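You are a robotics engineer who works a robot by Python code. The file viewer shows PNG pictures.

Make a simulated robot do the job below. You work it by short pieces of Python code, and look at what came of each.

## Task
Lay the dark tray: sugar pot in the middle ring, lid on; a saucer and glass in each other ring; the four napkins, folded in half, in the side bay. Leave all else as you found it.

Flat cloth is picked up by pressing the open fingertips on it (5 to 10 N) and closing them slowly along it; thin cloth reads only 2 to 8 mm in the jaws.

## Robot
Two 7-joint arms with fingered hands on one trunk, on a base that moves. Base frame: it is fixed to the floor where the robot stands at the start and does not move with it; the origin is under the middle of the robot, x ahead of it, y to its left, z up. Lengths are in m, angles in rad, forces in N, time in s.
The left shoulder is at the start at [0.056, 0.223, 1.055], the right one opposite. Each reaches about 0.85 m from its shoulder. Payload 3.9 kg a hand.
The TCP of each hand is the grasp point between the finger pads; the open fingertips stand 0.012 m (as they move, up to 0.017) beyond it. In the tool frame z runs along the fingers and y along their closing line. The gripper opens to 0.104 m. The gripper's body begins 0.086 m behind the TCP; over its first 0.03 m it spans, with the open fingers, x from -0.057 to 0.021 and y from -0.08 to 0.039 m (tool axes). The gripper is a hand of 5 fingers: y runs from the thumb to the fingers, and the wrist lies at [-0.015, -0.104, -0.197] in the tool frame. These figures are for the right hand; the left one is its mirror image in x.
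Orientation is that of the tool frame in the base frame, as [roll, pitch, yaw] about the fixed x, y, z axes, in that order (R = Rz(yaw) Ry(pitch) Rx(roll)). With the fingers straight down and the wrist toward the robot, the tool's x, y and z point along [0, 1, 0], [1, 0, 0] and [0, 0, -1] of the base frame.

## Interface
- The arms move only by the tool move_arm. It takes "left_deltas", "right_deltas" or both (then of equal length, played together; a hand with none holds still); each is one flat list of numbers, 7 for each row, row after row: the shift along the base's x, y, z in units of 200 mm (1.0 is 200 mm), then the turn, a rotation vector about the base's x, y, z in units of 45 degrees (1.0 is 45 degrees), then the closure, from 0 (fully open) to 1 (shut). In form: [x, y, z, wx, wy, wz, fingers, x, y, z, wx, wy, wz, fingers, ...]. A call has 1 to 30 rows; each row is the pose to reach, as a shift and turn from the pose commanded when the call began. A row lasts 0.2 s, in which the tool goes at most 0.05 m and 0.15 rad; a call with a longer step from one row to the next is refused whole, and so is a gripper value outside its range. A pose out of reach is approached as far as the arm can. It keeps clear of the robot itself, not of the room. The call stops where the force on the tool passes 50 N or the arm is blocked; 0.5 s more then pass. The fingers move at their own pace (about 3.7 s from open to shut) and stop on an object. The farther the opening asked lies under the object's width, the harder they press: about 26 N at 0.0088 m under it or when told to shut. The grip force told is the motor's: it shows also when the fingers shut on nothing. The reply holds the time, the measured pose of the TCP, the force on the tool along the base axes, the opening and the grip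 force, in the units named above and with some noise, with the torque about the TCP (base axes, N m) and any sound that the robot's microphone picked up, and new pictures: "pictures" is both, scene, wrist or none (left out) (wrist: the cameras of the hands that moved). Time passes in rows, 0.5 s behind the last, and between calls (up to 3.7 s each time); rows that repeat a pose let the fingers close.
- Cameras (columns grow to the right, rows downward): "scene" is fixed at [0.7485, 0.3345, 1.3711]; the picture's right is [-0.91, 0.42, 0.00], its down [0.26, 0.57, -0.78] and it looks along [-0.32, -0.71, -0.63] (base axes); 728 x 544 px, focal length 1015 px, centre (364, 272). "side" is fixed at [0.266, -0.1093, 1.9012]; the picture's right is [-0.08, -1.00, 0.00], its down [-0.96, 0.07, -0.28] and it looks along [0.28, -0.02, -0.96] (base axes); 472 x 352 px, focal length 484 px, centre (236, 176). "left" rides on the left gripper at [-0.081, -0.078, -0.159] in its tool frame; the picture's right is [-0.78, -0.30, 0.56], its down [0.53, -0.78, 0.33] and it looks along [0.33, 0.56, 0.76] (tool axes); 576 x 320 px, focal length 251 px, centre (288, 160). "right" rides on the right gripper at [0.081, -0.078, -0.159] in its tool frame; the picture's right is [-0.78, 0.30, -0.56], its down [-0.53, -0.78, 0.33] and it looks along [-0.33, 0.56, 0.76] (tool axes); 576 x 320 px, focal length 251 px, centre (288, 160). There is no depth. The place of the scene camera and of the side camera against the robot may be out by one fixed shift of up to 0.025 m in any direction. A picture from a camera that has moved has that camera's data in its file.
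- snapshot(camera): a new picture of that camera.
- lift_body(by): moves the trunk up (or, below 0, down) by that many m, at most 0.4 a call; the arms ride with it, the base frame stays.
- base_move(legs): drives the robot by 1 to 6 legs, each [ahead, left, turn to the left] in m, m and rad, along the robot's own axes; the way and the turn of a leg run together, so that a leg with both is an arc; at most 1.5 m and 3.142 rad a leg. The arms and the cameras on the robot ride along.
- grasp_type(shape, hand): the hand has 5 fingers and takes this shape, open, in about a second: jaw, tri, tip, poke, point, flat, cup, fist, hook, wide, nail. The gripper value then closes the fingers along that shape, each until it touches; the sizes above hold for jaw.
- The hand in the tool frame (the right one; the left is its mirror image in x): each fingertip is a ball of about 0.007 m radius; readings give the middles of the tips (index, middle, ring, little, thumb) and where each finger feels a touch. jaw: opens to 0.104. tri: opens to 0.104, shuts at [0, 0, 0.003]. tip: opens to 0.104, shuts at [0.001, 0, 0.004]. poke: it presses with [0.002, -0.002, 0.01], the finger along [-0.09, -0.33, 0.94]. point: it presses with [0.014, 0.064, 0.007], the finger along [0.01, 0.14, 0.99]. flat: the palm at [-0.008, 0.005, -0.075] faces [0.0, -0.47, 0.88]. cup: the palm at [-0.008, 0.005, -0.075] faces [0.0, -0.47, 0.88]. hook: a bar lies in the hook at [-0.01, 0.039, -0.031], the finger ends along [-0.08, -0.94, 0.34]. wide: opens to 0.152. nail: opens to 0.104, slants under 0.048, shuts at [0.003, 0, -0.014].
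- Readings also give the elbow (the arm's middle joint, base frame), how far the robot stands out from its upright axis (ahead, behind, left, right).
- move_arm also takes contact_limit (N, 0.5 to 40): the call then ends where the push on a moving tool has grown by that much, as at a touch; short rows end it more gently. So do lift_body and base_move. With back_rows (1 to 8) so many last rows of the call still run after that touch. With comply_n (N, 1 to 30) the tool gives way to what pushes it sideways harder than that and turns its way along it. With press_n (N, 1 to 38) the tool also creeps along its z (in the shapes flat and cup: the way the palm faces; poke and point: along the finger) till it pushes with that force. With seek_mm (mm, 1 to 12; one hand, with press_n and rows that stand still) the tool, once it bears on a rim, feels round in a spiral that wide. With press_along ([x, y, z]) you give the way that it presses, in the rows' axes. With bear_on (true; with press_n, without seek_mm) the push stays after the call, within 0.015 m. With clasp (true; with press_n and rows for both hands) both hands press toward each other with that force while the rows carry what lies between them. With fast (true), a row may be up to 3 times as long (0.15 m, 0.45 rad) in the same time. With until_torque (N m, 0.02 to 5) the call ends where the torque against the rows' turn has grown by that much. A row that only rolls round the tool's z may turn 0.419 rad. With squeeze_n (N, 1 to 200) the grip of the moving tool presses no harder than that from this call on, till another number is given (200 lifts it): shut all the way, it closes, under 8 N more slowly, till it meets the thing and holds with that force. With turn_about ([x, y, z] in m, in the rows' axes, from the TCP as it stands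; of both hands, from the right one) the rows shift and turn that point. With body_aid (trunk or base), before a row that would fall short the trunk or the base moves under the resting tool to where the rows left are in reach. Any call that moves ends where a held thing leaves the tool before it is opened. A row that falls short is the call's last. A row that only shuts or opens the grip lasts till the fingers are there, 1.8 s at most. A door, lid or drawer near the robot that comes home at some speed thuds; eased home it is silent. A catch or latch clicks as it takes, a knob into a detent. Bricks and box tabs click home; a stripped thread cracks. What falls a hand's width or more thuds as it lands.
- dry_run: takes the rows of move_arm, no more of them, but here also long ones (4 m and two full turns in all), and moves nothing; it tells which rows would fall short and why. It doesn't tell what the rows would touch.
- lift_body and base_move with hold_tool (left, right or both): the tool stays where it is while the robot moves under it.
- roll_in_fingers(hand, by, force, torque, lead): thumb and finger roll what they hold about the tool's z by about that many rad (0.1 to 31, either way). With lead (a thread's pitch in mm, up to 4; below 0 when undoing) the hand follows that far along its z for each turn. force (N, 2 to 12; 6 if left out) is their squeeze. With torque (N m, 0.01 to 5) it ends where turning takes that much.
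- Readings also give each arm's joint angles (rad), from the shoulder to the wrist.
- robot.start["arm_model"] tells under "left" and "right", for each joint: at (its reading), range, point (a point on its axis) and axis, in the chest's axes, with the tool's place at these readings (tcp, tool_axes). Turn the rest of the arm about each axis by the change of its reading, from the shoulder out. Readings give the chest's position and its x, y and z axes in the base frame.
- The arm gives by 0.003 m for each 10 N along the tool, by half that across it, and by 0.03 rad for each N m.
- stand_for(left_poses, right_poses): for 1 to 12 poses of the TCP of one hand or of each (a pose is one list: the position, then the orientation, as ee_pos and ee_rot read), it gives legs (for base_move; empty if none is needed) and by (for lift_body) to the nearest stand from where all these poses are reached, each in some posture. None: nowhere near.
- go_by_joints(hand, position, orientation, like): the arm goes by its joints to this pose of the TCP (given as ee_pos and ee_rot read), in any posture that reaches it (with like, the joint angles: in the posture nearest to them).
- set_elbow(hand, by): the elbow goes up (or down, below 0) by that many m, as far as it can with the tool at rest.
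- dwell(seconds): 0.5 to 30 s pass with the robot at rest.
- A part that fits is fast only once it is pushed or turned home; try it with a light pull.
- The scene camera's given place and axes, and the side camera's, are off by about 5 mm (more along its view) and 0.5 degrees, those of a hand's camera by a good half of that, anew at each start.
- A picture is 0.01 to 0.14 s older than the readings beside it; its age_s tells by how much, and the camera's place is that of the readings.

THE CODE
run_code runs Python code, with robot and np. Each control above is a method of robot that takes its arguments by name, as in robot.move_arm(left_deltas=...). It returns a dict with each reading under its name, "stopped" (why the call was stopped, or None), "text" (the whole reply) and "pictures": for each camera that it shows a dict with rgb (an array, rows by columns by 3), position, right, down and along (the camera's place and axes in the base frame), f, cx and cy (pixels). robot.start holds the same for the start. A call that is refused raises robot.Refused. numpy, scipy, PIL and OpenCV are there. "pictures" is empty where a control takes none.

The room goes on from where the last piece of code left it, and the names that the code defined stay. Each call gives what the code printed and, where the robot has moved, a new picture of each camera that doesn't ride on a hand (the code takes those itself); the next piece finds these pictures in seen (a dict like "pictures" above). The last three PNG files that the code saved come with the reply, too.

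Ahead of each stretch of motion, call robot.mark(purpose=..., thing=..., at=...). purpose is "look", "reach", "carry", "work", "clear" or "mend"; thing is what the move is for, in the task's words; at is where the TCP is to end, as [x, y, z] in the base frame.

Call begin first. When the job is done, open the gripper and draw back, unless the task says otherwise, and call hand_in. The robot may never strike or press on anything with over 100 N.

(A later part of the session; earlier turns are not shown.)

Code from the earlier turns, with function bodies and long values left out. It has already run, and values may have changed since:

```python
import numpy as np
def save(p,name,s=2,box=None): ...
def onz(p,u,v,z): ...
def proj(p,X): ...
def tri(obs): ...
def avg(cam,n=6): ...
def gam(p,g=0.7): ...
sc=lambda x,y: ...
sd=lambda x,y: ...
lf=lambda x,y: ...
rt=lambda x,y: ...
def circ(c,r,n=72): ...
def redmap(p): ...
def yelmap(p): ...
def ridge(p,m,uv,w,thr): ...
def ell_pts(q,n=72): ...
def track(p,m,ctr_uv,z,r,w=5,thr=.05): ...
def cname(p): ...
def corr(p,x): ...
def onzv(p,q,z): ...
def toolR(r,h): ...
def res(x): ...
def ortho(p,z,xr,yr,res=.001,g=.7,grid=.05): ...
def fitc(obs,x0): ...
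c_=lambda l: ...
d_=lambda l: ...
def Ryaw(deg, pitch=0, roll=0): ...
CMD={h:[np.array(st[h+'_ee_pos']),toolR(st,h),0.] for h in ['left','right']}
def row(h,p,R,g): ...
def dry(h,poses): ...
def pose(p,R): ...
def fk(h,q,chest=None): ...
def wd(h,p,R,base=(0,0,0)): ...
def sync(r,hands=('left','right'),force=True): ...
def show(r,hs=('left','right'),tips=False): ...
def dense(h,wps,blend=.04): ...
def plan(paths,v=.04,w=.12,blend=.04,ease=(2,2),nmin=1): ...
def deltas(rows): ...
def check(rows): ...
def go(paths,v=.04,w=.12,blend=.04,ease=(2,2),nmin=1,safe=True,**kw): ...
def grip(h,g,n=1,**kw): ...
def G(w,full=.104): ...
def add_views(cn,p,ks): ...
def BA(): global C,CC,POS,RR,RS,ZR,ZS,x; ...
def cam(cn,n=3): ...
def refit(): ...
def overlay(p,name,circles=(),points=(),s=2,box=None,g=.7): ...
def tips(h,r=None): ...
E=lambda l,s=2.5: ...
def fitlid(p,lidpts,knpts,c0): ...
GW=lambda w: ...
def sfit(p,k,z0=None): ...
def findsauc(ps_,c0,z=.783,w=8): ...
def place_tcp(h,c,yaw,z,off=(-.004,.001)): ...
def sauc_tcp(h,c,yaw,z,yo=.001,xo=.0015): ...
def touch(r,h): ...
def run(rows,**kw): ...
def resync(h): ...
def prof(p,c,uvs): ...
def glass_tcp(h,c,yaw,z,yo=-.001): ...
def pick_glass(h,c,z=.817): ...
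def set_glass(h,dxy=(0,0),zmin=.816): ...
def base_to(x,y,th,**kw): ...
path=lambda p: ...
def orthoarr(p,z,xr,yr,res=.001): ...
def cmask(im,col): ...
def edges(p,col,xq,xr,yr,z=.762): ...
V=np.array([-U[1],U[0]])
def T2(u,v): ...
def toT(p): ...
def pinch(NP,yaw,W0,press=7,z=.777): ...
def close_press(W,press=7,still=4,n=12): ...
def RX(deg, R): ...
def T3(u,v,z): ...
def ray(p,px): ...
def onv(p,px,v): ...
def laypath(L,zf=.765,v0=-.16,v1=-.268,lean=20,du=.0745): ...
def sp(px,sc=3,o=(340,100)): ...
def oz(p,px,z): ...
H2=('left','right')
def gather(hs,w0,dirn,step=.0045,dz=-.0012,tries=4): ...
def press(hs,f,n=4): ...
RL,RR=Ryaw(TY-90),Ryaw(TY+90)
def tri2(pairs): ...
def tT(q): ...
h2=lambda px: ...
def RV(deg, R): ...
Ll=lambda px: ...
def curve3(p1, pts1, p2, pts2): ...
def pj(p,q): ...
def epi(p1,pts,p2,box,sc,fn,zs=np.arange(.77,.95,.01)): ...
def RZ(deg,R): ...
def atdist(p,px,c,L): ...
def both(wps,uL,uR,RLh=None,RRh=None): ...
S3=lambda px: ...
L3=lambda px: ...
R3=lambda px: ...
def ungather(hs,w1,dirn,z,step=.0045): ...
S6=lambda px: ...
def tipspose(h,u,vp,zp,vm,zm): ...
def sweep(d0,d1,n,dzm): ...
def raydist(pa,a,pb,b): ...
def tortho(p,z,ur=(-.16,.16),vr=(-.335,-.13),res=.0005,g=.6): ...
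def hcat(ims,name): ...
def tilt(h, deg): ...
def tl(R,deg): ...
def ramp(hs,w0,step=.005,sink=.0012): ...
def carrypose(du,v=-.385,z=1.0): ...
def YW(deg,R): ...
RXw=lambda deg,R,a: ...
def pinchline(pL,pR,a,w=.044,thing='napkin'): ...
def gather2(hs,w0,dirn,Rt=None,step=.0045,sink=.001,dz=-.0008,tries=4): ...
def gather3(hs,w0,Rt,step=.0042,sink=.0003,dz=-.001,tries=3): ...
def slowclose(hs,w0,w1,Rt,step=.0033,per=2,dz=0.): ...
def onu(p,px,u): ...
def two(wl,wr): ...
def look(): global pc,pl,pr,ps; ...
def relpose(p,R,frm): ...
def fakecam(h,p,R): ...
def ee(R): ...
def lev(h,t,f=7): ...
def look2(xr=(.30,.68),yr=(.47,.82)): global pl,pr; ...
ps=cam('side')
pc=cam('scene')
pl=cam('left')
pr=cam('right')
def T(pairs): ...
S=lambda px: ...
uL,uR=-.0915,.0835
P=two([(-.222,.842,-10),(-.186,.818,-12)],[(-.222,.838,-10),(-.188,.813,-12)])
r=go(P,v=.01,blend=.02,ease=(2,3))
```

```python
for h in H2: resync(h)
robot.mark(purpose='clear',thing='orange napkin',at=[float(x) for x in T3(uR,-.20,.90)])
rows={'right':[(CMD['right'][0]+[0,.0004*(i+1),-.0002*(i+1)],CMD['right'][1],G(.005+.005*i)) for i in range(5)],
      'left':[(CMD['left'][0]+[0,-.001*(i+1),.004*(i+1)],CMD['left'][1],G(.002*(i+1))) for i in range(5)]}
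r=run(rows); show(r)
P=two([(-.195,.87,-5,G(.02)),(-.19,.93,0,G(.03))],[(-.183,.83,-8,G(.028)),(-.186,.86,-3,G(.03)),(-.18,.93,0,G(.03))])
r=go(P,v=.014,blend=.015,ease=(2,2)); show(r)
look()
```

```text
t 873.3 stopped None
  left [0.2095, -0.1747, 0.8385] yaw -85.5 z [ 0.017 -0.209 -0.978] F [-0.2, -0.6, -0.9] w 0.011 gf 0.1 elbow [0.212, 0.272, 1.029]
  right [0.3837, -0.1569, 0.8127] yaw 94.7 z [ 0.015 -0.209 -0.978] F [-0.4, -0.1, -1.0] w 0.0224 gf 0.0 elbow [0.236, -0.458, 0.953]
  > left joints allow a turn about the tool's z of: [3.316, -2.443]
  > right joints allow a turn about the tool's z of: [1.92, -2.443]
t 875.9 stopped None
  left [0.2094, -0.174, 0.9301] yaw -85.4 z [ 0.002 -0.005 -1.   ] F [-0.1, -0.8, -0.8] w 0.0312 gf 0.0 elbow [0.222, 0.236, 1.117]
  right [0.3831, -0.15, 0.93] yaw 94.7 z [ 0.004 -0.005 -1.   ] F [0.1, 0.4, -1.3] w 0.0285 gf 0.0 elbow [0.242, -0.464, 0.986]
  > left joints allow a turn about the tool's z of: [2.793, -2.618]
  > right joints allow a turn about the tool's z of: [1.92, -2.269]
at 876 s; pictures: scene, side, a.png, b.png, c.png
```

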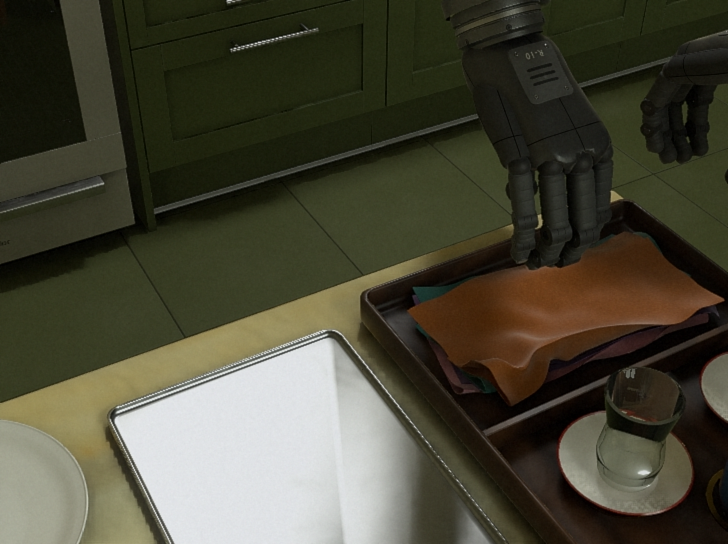

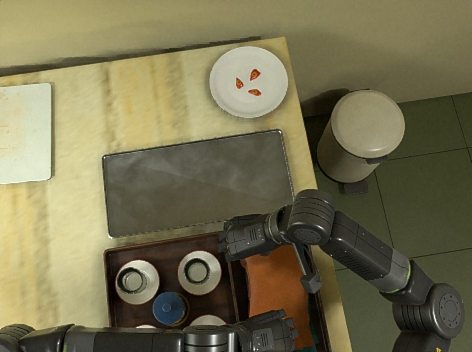

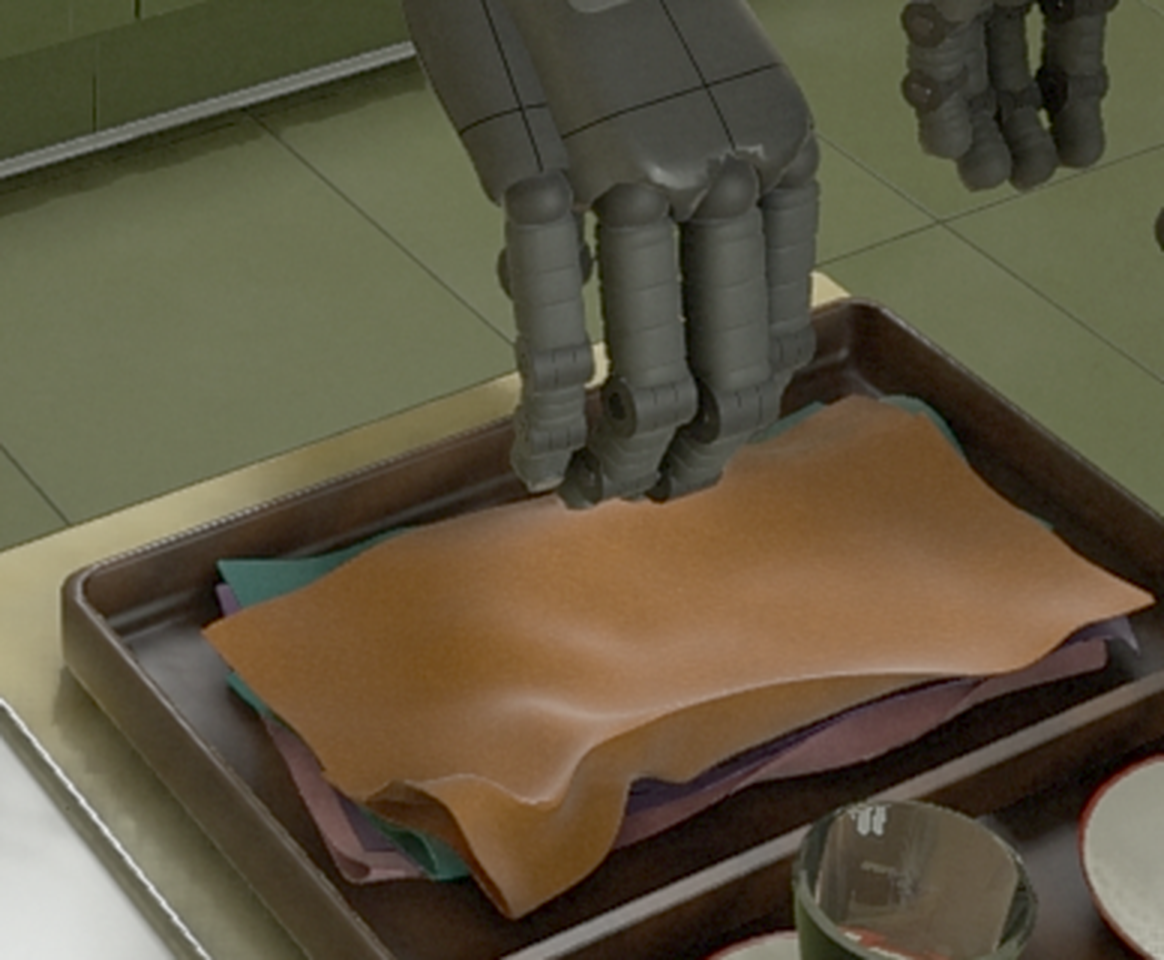

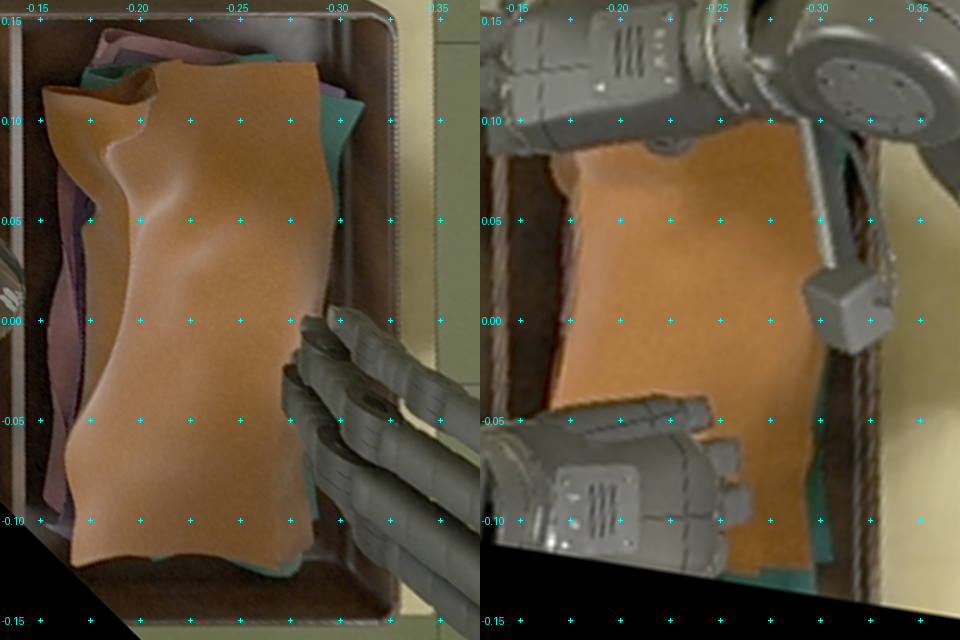

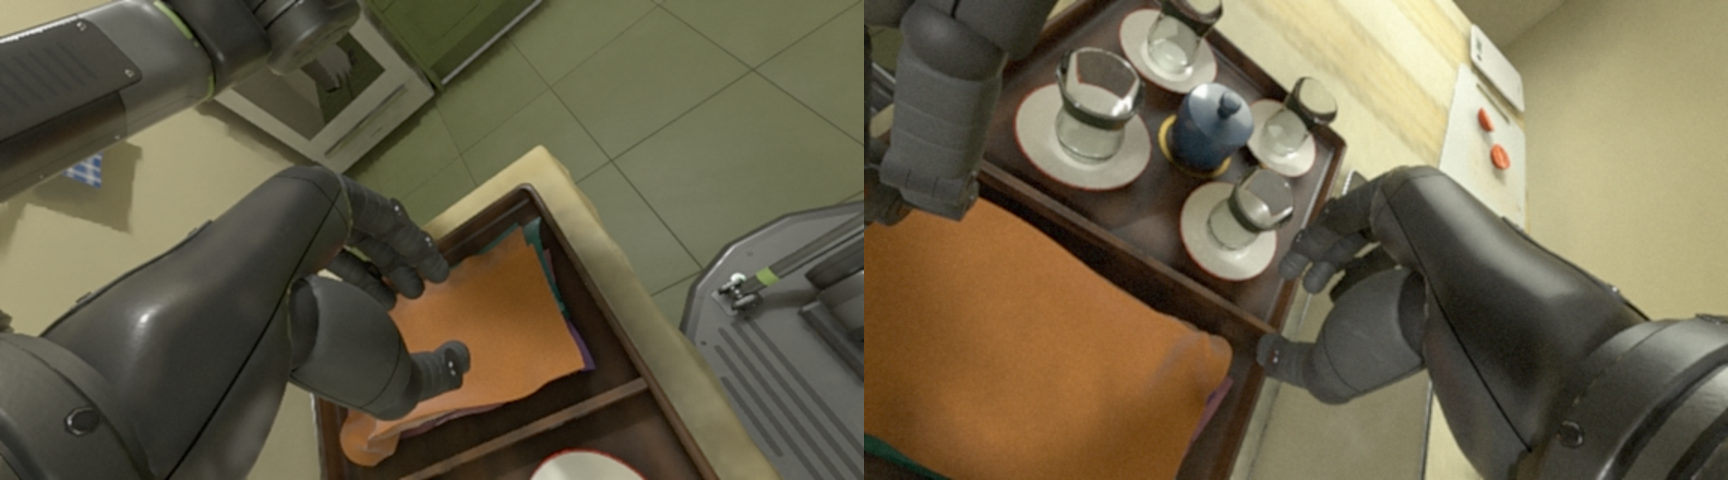

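```python
pc=cam('scene',8); pr=cam('right',6); pl=cam('left',6)
save(gam(pc,.5),'a.png',8,(395,275,565,415)); save(gam(pr,.55),'b.png',7,(160,195,290,320)); save(gam(pl,.55),'c.png',6,(200,130,410,320))
```

```text
at 876 s; pictures: a.png, b.png, c.png
```

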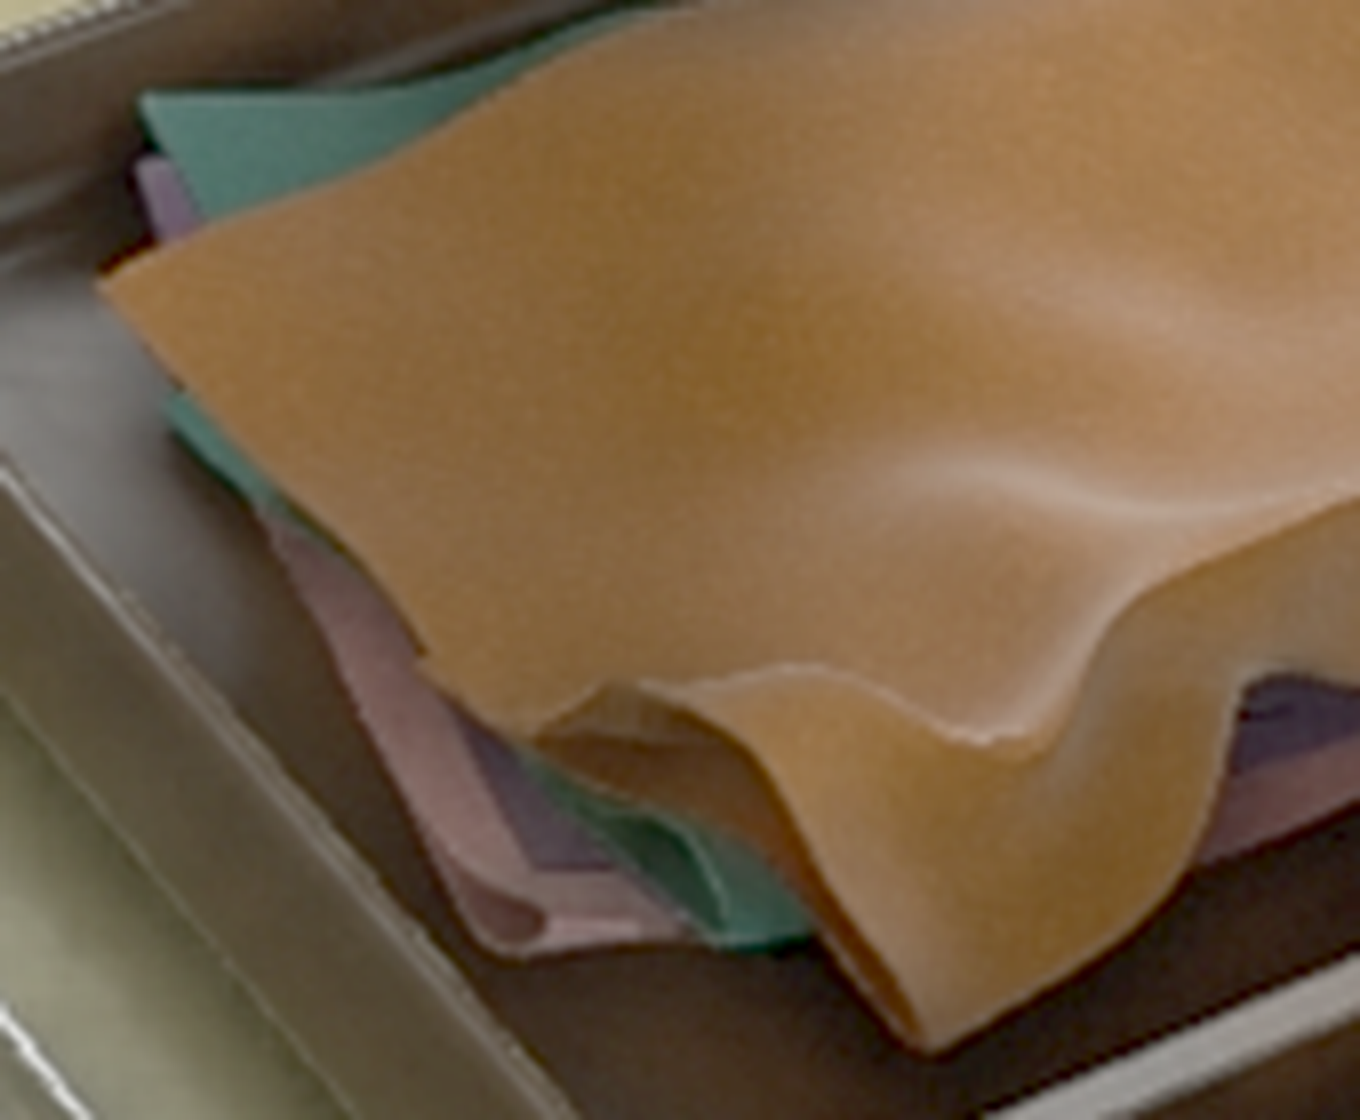

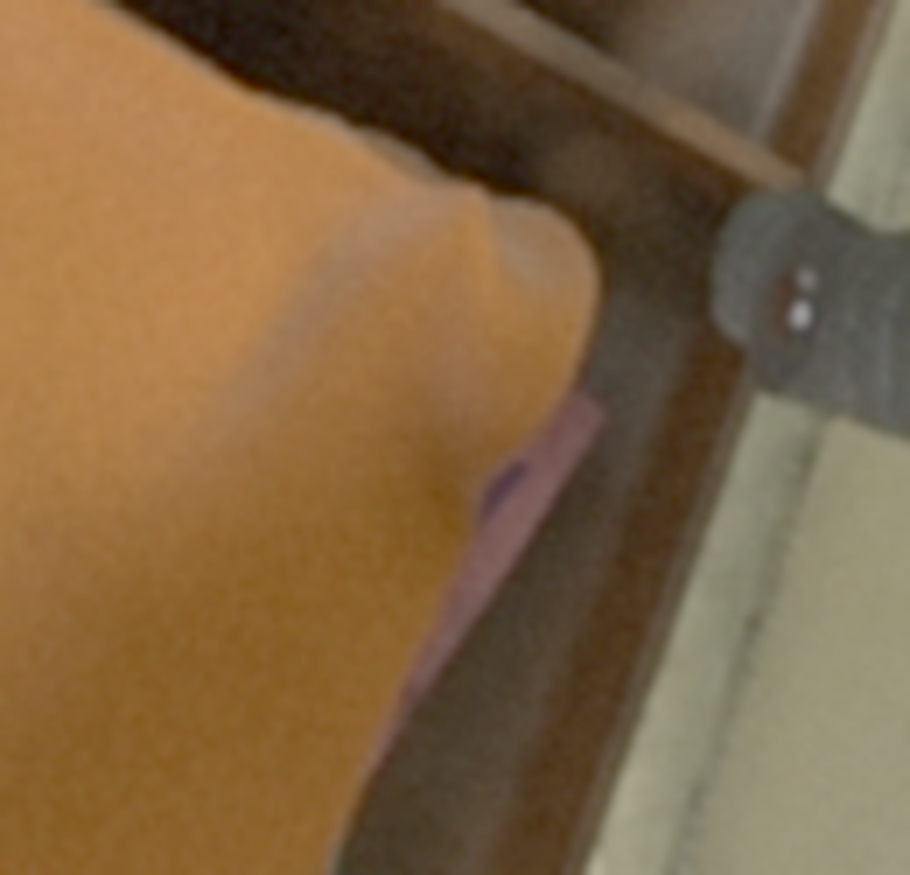

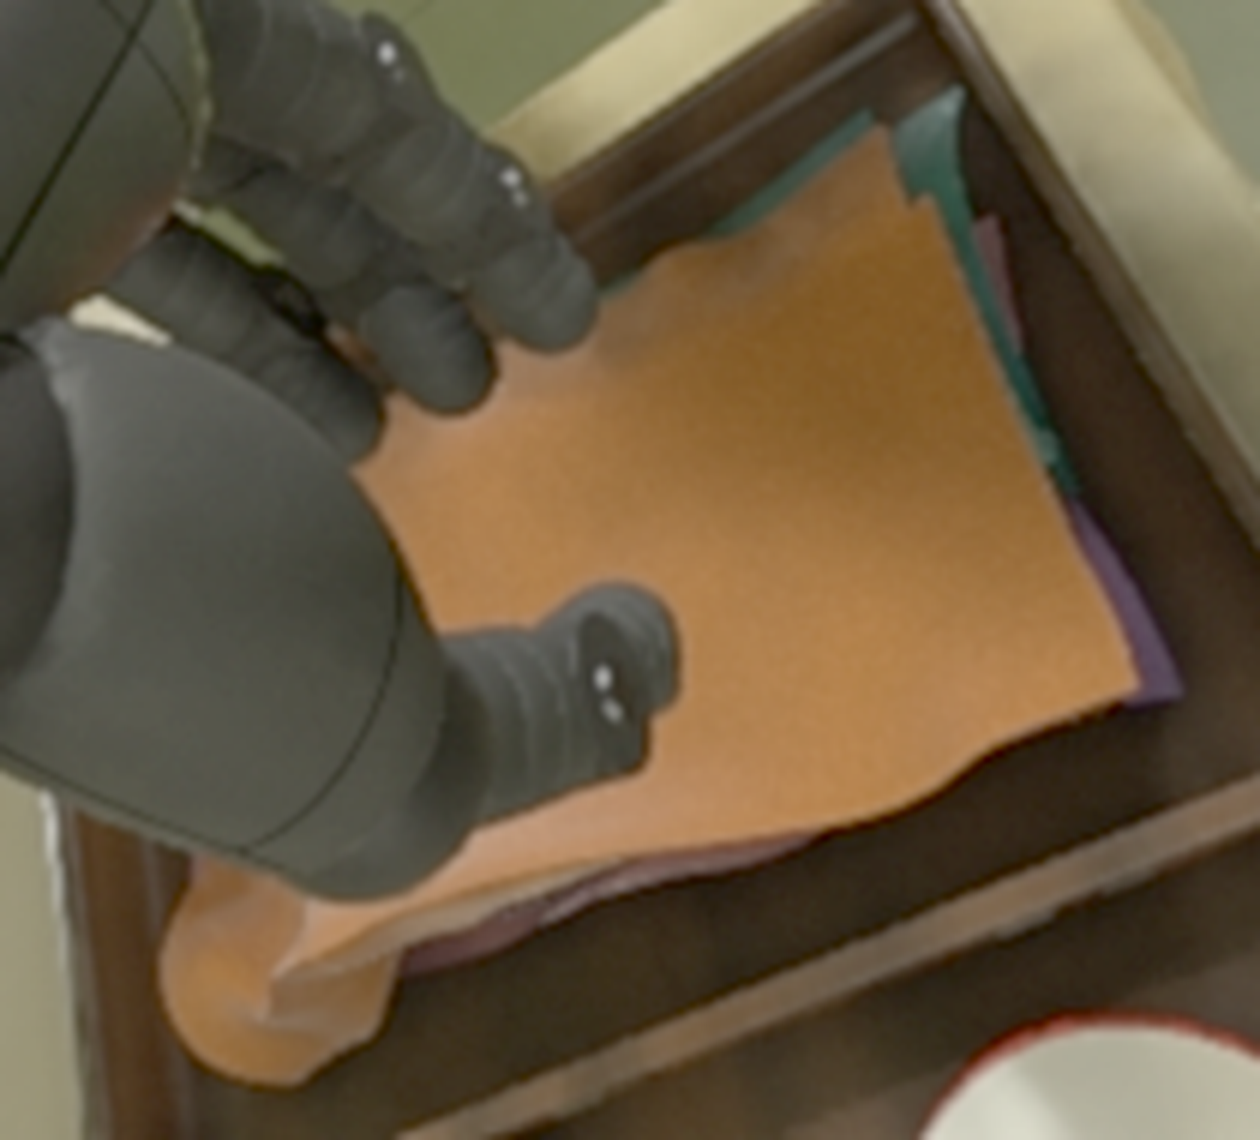

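```python
ps=cam('side',6)
Lz=lambda px:(200+px[0]/6,130+px[1]/6)
Sz=lambda px:(395+px[0]/8,275+px[1]/8)
Rz=lambda px:(160+px[0]/7,195+px[1]/7)
print('orange near fold corner',T([(pl,Lz((1138,692))),(pc,sp((1155,597)))]))
print('purple near corner',T([(pl,Lz((1185,695))),(pc,sp((1138,652)))]))
print('orange near top corner',T([(pl,Lz((880,125))),(pc,sp((858,395)))]))
print('orange near bottom corner',T([(pl,Lz((930,196))),(pc,sp((925,415)))]))
print('teal crest',T([(pl,Lz((1050,445))),(pc,sp((1050,527)))]))
print('far bulge',T([(pl,Lz((290,1085))),(pc,Sz((925,1050)))]))
print('far crest dip',T([(pl,Lz((270,1018))),(pc,Sz((985,740)))]))
print('far crest peak',T([(pl,Lz((275,975))),(pc,Sz((1130,600)))]))
for z in (.78,.79,.80,.81,.82): print(z,[tT(oz(pc,Sz(p),z)).round(3) for p in ((610,685),(810,668),(1130,600),(420,660),(100,285))])
save(gam(pc,.5),'a.png',7,(560,215,728,375))
hcat([tortho(pc,.805),tortho(pl,.805),tortho(pr,.805),tortho(ps,.805)],'b.png')
```

```text
orange near fold corner (array([-0.118, -0.162,  0.795]), array([0.0013, 0.0013]))
purple near corner (array([-0.121, -0.163,  0.772]), array([0.0024, 0.0024]))
orange near top corner (array([-0.124, -0.296,  0.778]), array([0.001, 0.001]))
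orange near bottom corner (array([-0.128, -0.27 ,  0.786]), array([0.0011, 0.0011]))
teal crest (array([-0.124, -0.21 ,  0.785]), array([0.0007, 0.0007]))
far bulge (array([ 0.105, -0.163,  0.773]), array([0.0005, 0.0005]))
far crest dip (array([ 0.09 , -0.176,  0.795]), array([0.0028, 0.0028]))
far crest peak (array([ 0.074, -0.179,  0.807]), array([0.0003, 0.0003]))
0.78 [array([ 0.108, -0.217,  0.78 ]), array([ 0.089, -0.209,  0.78 ]), array([ 0.053, -0.202,  0.78 ]), array([ 0.124, -0.23 ,  0.78 ]), array([ 0.122, -0.297,  0.78 ])]
0.79 [array([ 0.115, -0.209,  0.79 ]), array([ 0.096, -0.201,  0.79 ]), array([ 0.061, -0.193,  0.79 ]), array([ 0.13 , -0.221,  0.79 ]), array([ 0.129, -0.287,  0.79 ])]
0.8 [array([ 0.121, -0.2  ,  0.8  ]), array([ 0.102, -0.193,  0.8  ]), array([ 0.068, -0.185,  0.8  ]), array([ 0.136, -0.212,  0.8  ]), array([ 0.135, -0.277,  0.8  ])]
0.81 [array([ 0.128, -0.192,  0.81 ]), array([ 0.109, -0.184,  0.81 ]), array([ 0.075, -0.177,  0.81 ]), array([ 0.142, -0.204,  0.81 ]), array([ 0.141, -0.267,  0.81 ])]
0.82 [array([ 0.134, -0.183,  0.82 ]), array([ 0.116, -0.176,  0.82 ]), array([ 0.083, -0.169,  0.82 ]), array([ 0.148, -0.195,  0.82 ]), array([ 0.147, -0.258,  0.82 ])]
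at 876 s; pictures: a.png, b.png
```

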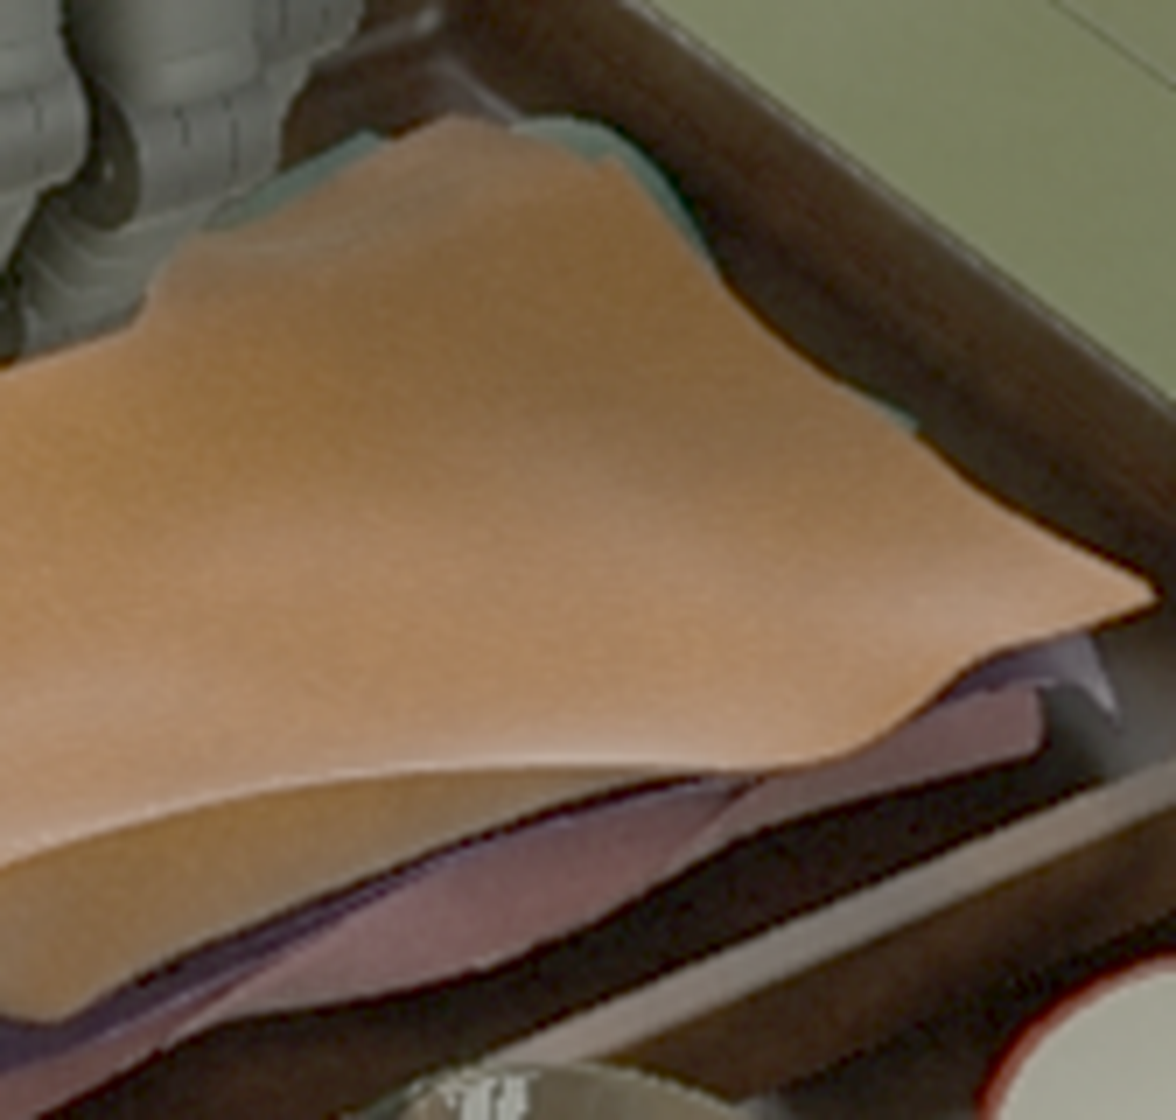

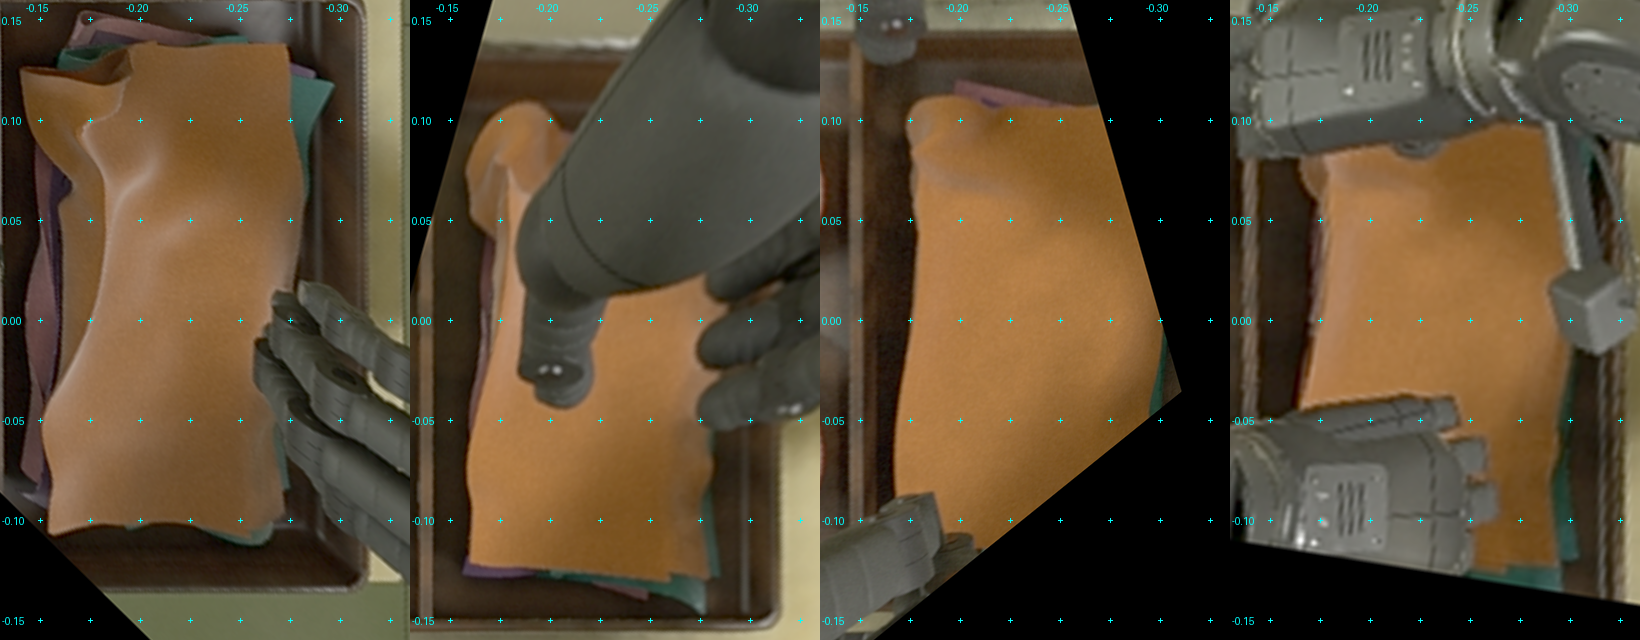

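```python
for h in H2: resync(h)
robot.mark(purpose='mend',thing='orange napkin',at=[float(x) for x in T3(.018,-.182,.797)])
w=.027
P={'right':[(T3(.02,-.182,.85),RR,G(w)),(T3(.018,-.1825,.797),RR,G(w))],
   'left':[(T3(-.105,-.19,.90),RL,G(.034))]}
r=go(P,v=.022,blend=.03,ease=(2,4)); show(r,tips=True)
look()
```

```text
t 878.2 stopped None
  left [0.1957, -0.1751, 0.8997] yaw -85.4 z [ 0.004  0.006 -1.   ] F [0.0, -0.6, -0.5] w 0.0342 gf 0.1 elbow [0.226, 0.232, 1.104]
   tips [[-0.0068, 0.0242, 0.0042], [0.0111, 0.0246, 0.0034], [0.0281, 0.024, -0.0005], [0.0414, 0.0264, -0.0112], [-0.0004, -0.0237, 0.0023]]
  right [0.3169, -0.158, 0.7969] yaw 94.7 z [-0.003  0.008 -1.   ] F [-0.2, 0.2, -0.6] w 0.0274 gf 0.0 elbow [0.184, -0.511, 0.92]
   tips [[0.0062, 0.0215, 0.0047], [-0.0117, 0.0216, 0.0044], [-0.0277, 0.0211, -0.0005], [-0.0417, 0.0235, -0.0115], [-0.0004, -0.0223, 0.0028]]
  > left joints allow a turn about the tool's z of: [3.142, -2.618]
  > right joints allow a turn about the tool's z of: [0.698, -2.793]
at 878 s; pictures: scene, side, a.png, b.png, c.png
```

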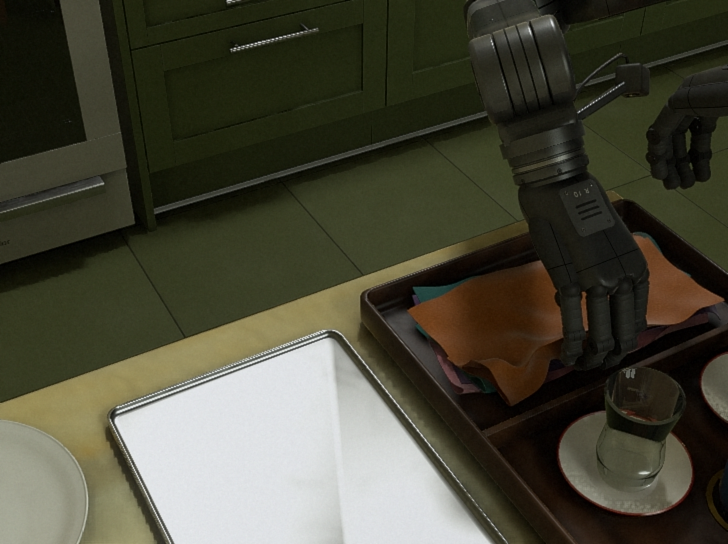

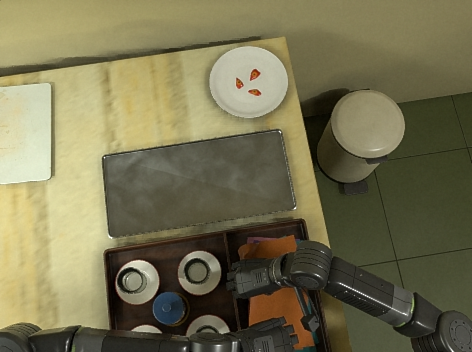

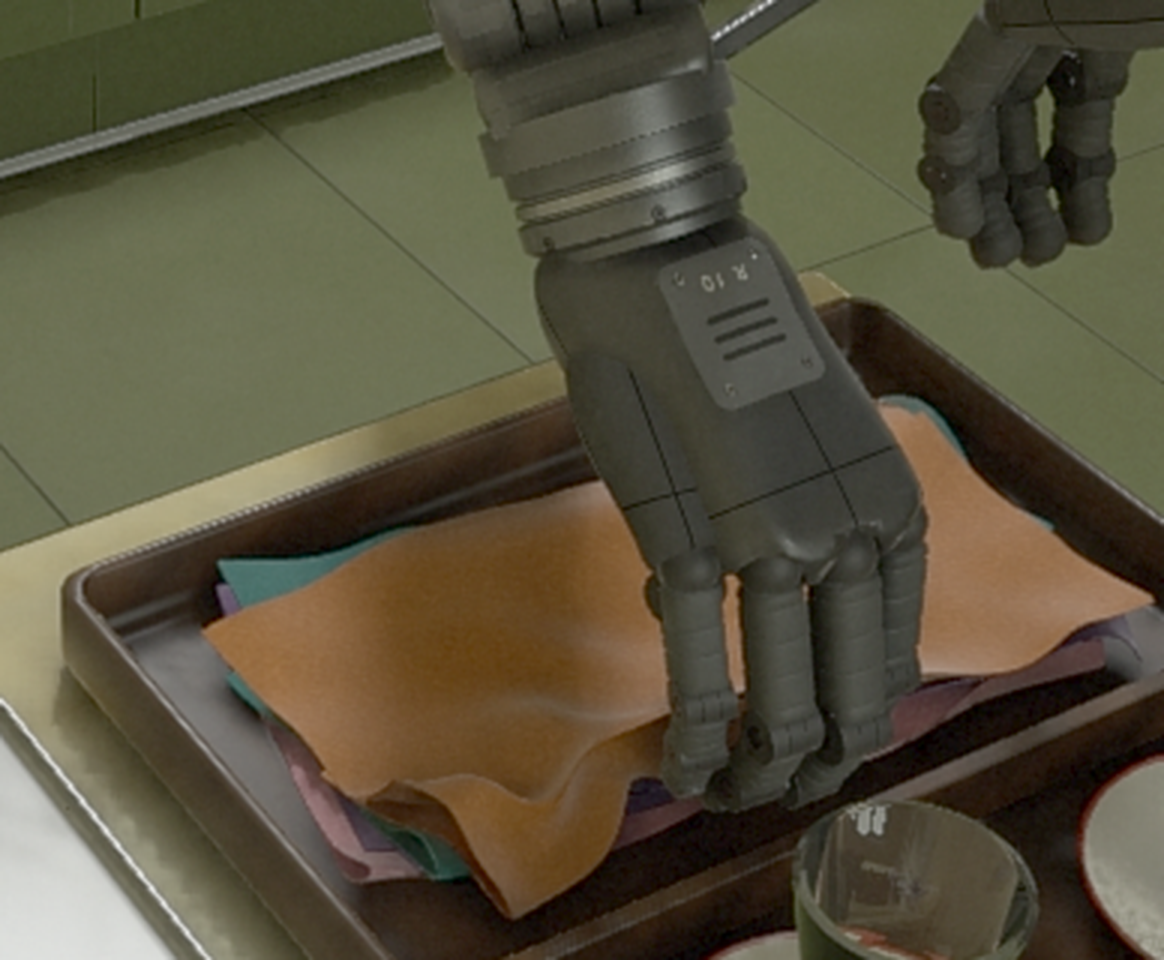

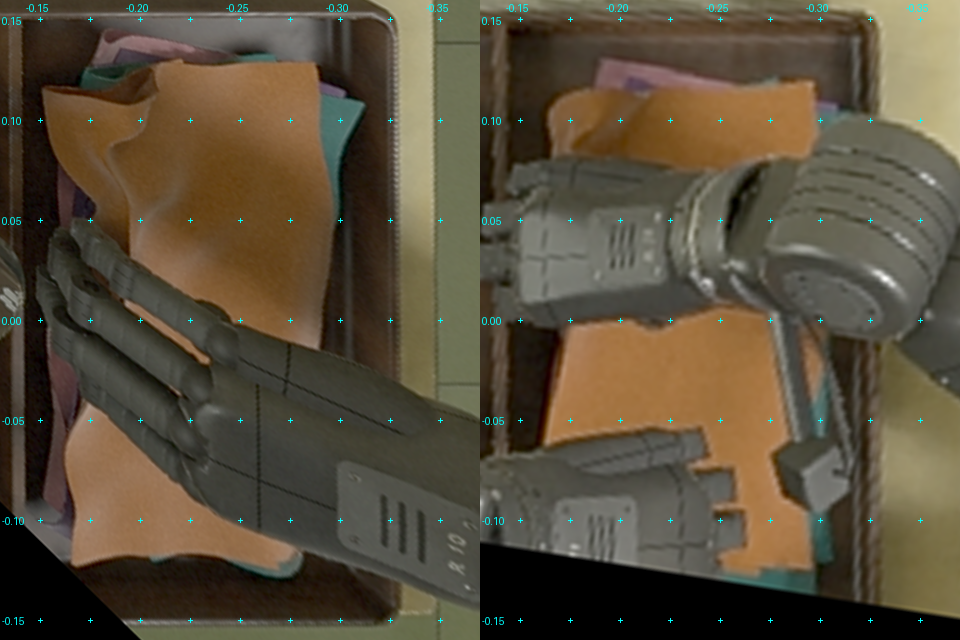

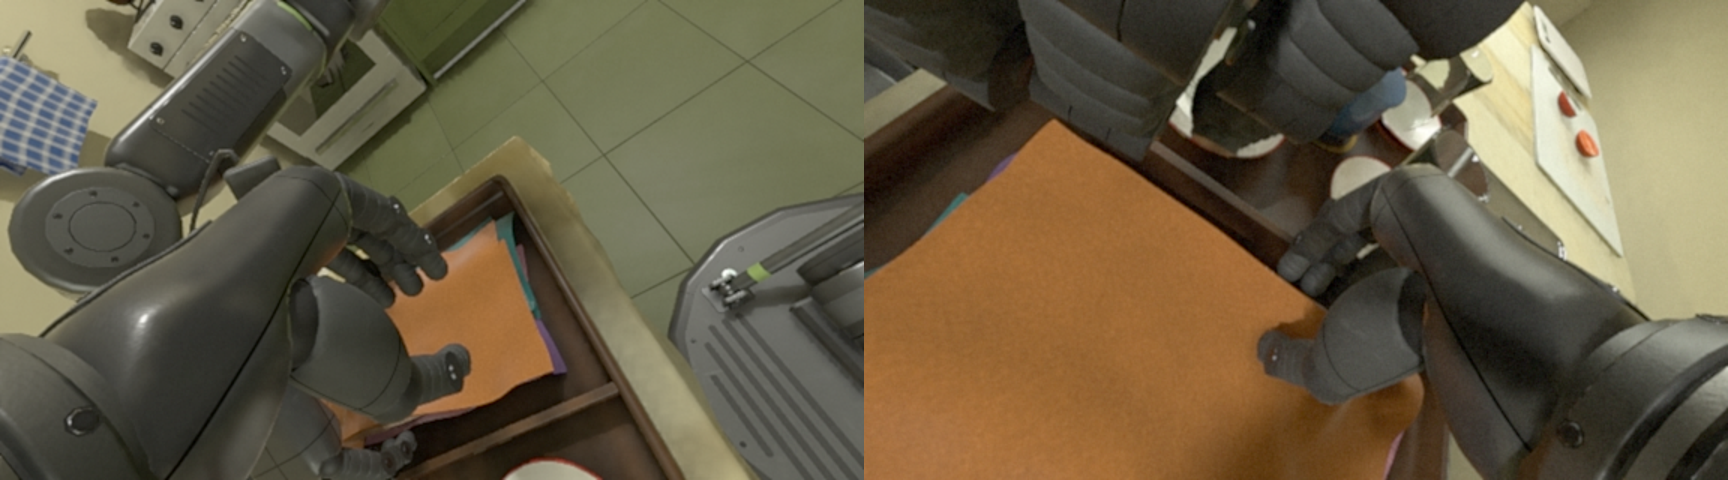

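```python
ws=[.0235,.02,.0165,.013,.0095,.005,0,0,0]
p0=CMD['right'][0].copy(); Vv3=np.r_[V[:2],0]
r=run({'right':[(p0+Vv3*.0005*(i+1)-[0,0,.0002*(i+1)],RX(min(i+1,4)*1.0,RR),G(x)) for i,x in enumerate(ws)]}); show(r,['right'],tips=True)
if not r['stopped']:
    r=go({'right':[(T3(.016,-.183,.82),RX(2,RR),1),(T3(.014,-.205,.855),RR,1)]},v=.008,blend=.02,ease=(2,2)); show(r,['right'],tips=True)
look()
```

```text
t 881.0 stopped None
  right [0.3171, -0.1536, 0.7951] yaw 94.4 z [-0.01   0.071 -0.997] F [-24.5, 7.9, -8.5] w 0.0034 gf 25.8 elbow [0.177, -0.515, 0.913]
   tips [[0.002, 0.011, 0.0041], [-0.0108, 0.0074, 0.003], [-0.0275, 0.0033, -0.0002], [-0.0414, 0.0057, -0.0121], [-0.002, 0.001, -0.0011]]
  > right joints allow a turn about the tool's z of: [0.698, -2.793]
t 882.8 stopped stopped in row 3 (right hand): the force on the tool passed its limit at 72 N (the readings are from after the stop); the commanded pose is now the measured one
  right [0.317, -0.1543, 0.7989] yaw 94.5 z [-0.01   0.071 -0.997] F [0.0, 0.2, -1.2] w 0.0004 gf 26.6 elbow [0.178, -0.515, 0.915]
   tips [[0.0091, 0.0104, 0.0051], [-0.0105, 0.0071, 0.0038], [-0.0282, 0.0022, 0.0006], [-0.0426, 0.0043, -0.0126], [0.0007, 0.003, -0.0012]]
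  > right joints allow a turn about the tool's z of: [0.698, -2.793]
  > stops so far: 1, the hardest at 72 N
  > stopped in row 3 (right hand): the force on the tool passed its limit at 72 N (the readings are from after the stop); the commanded pose is now the measured one
at 884 s; hardest force stop 72 N; pictures: scene, side, a.png, b.png, c.png
```

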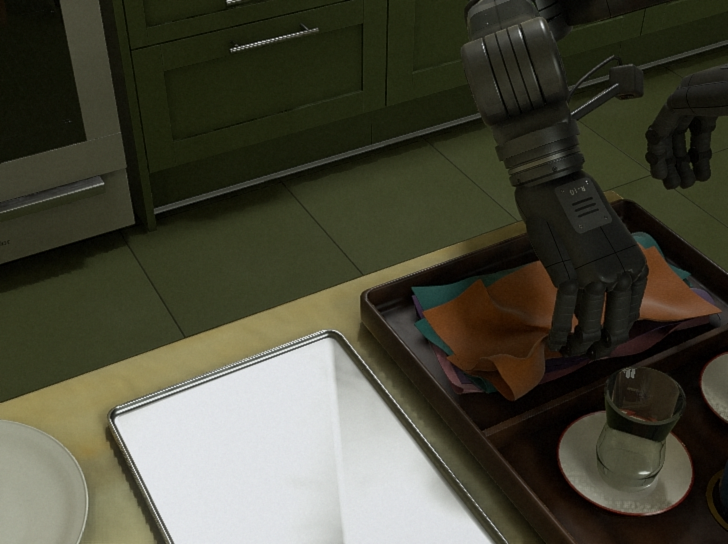

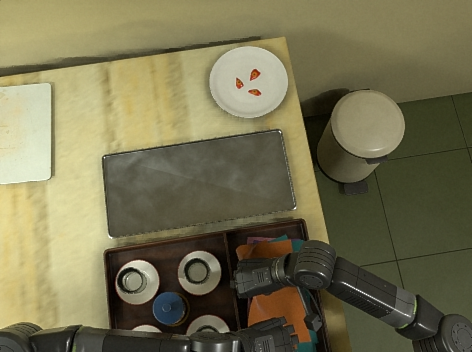

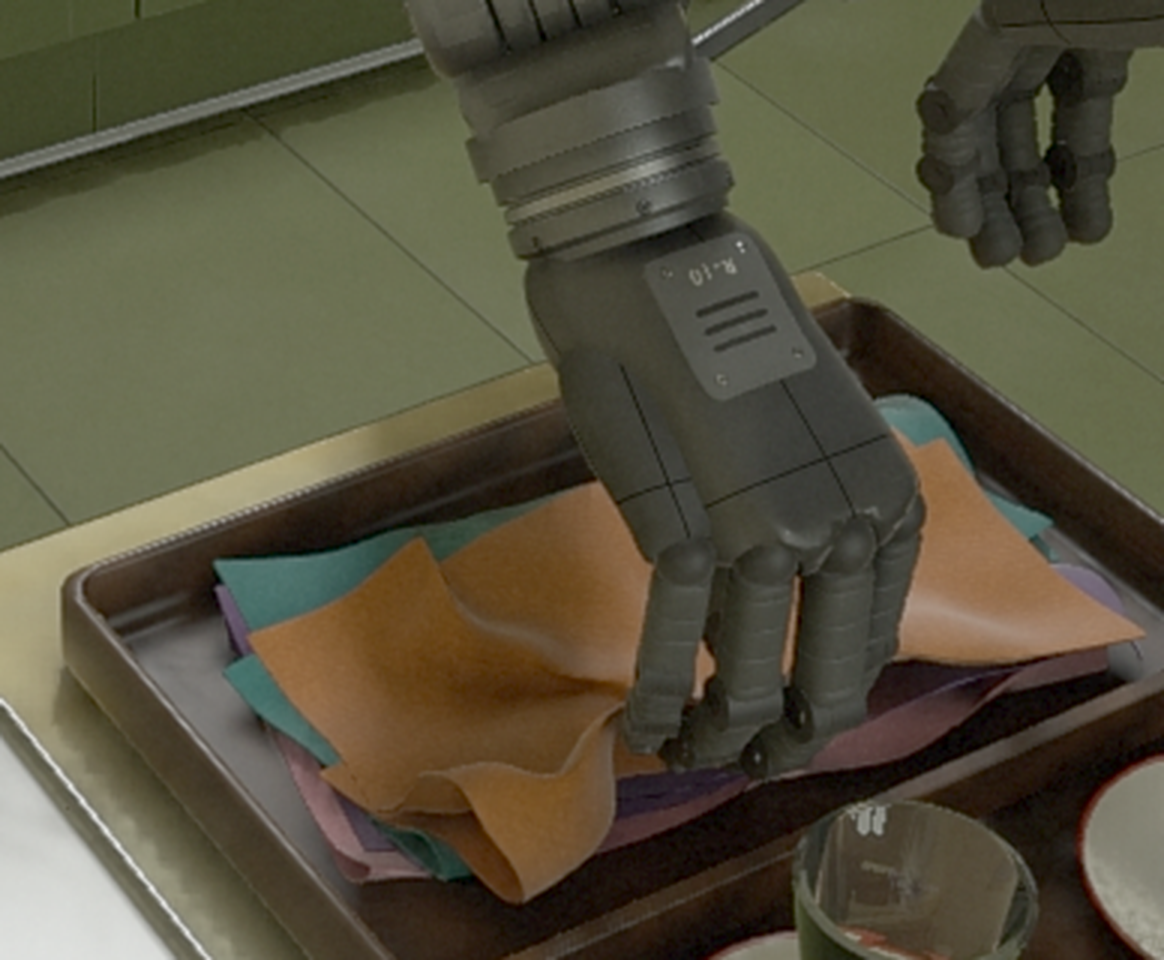

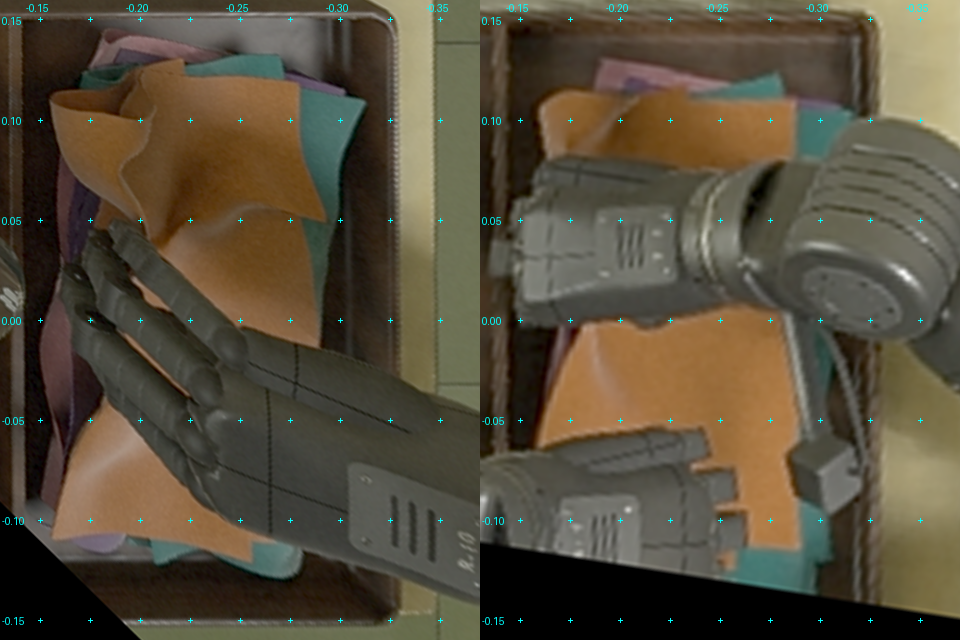

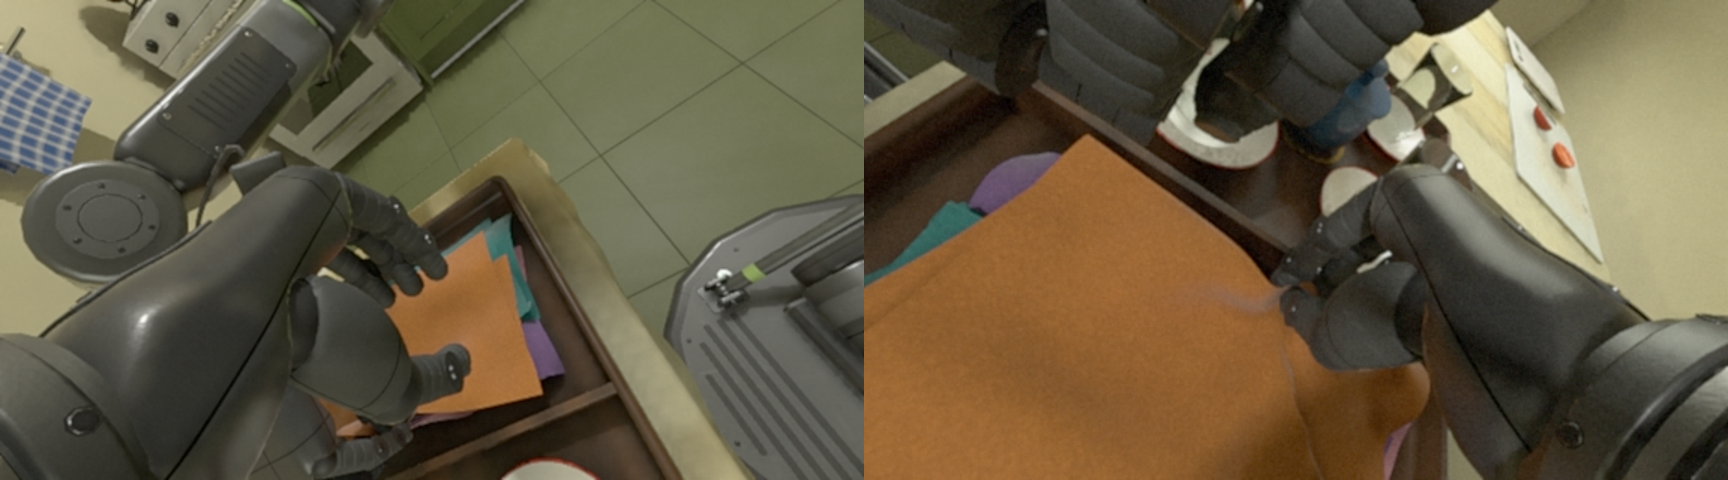

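```python
resync('right')
p0=CMD['right'][0].copy()
r=run({'right':[(p0+[0,0,.0006*(i+1)],CMD['right'][1],1) for i in range(4)]},squeeze_n=10); show(r,['right'],tips=True)
if not r['stopped'] and np.linalg.norm(r['right_ft_force'])<4:
    r=go({'right':[(T3(.016,-.185,.822),RX(2,RR),1)]},v=.005,ease=(2,2),contact_limit=10); show(r,['right'],tips=True)
look()
```

```text
t 885.3 stopped None
  right [0.3172, -0.1541, 0.8013] yaw 94.4 z [-0.01   0.071 -0.997] F [-0.3, 0.1, -0.9] w 0.0 gf 10.4 elbow [0.179, -0.515, 0.916]
   tips [[0.0083, 0.0106, 0.0061], [-0.0119, 0.0078, 0.0046], [-0.0274, 0.0006, 0.0002], [-0.0415, 0.003, -0.0119], [0.0, 0.002, -0.0013]]
  > right joints allow a turn about the tool's z of: [0.698, -2.793]
  > stops so far: 1, the hardest at 72 N
t 887.2 stopped None
  right [0.3164, -0.1605, 0.8223] yaw 94.4 z [ 0.     0.039 -0.999] F [-0.4, 0.2, -1.0] w 0.0 gf 9.4 elbow [0.185, -0.516, 0.927]
   tips [[0.0073, 0.0121, 0.0059], [-0.0104, 0.0083, 0.0053], [-0.0274, 0.0002, -0.0003], [-0.0431, 0.0015, -0.0121], [-0.0002, 0.0019, -0.0004]]
  > right joints allow a turn about the tool's z of: [0.873, -2.793]
  > stops so far: 1, the hardest at 72 N
at 887 s; pictures: scene, side, a.png, b.png, c.png
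```

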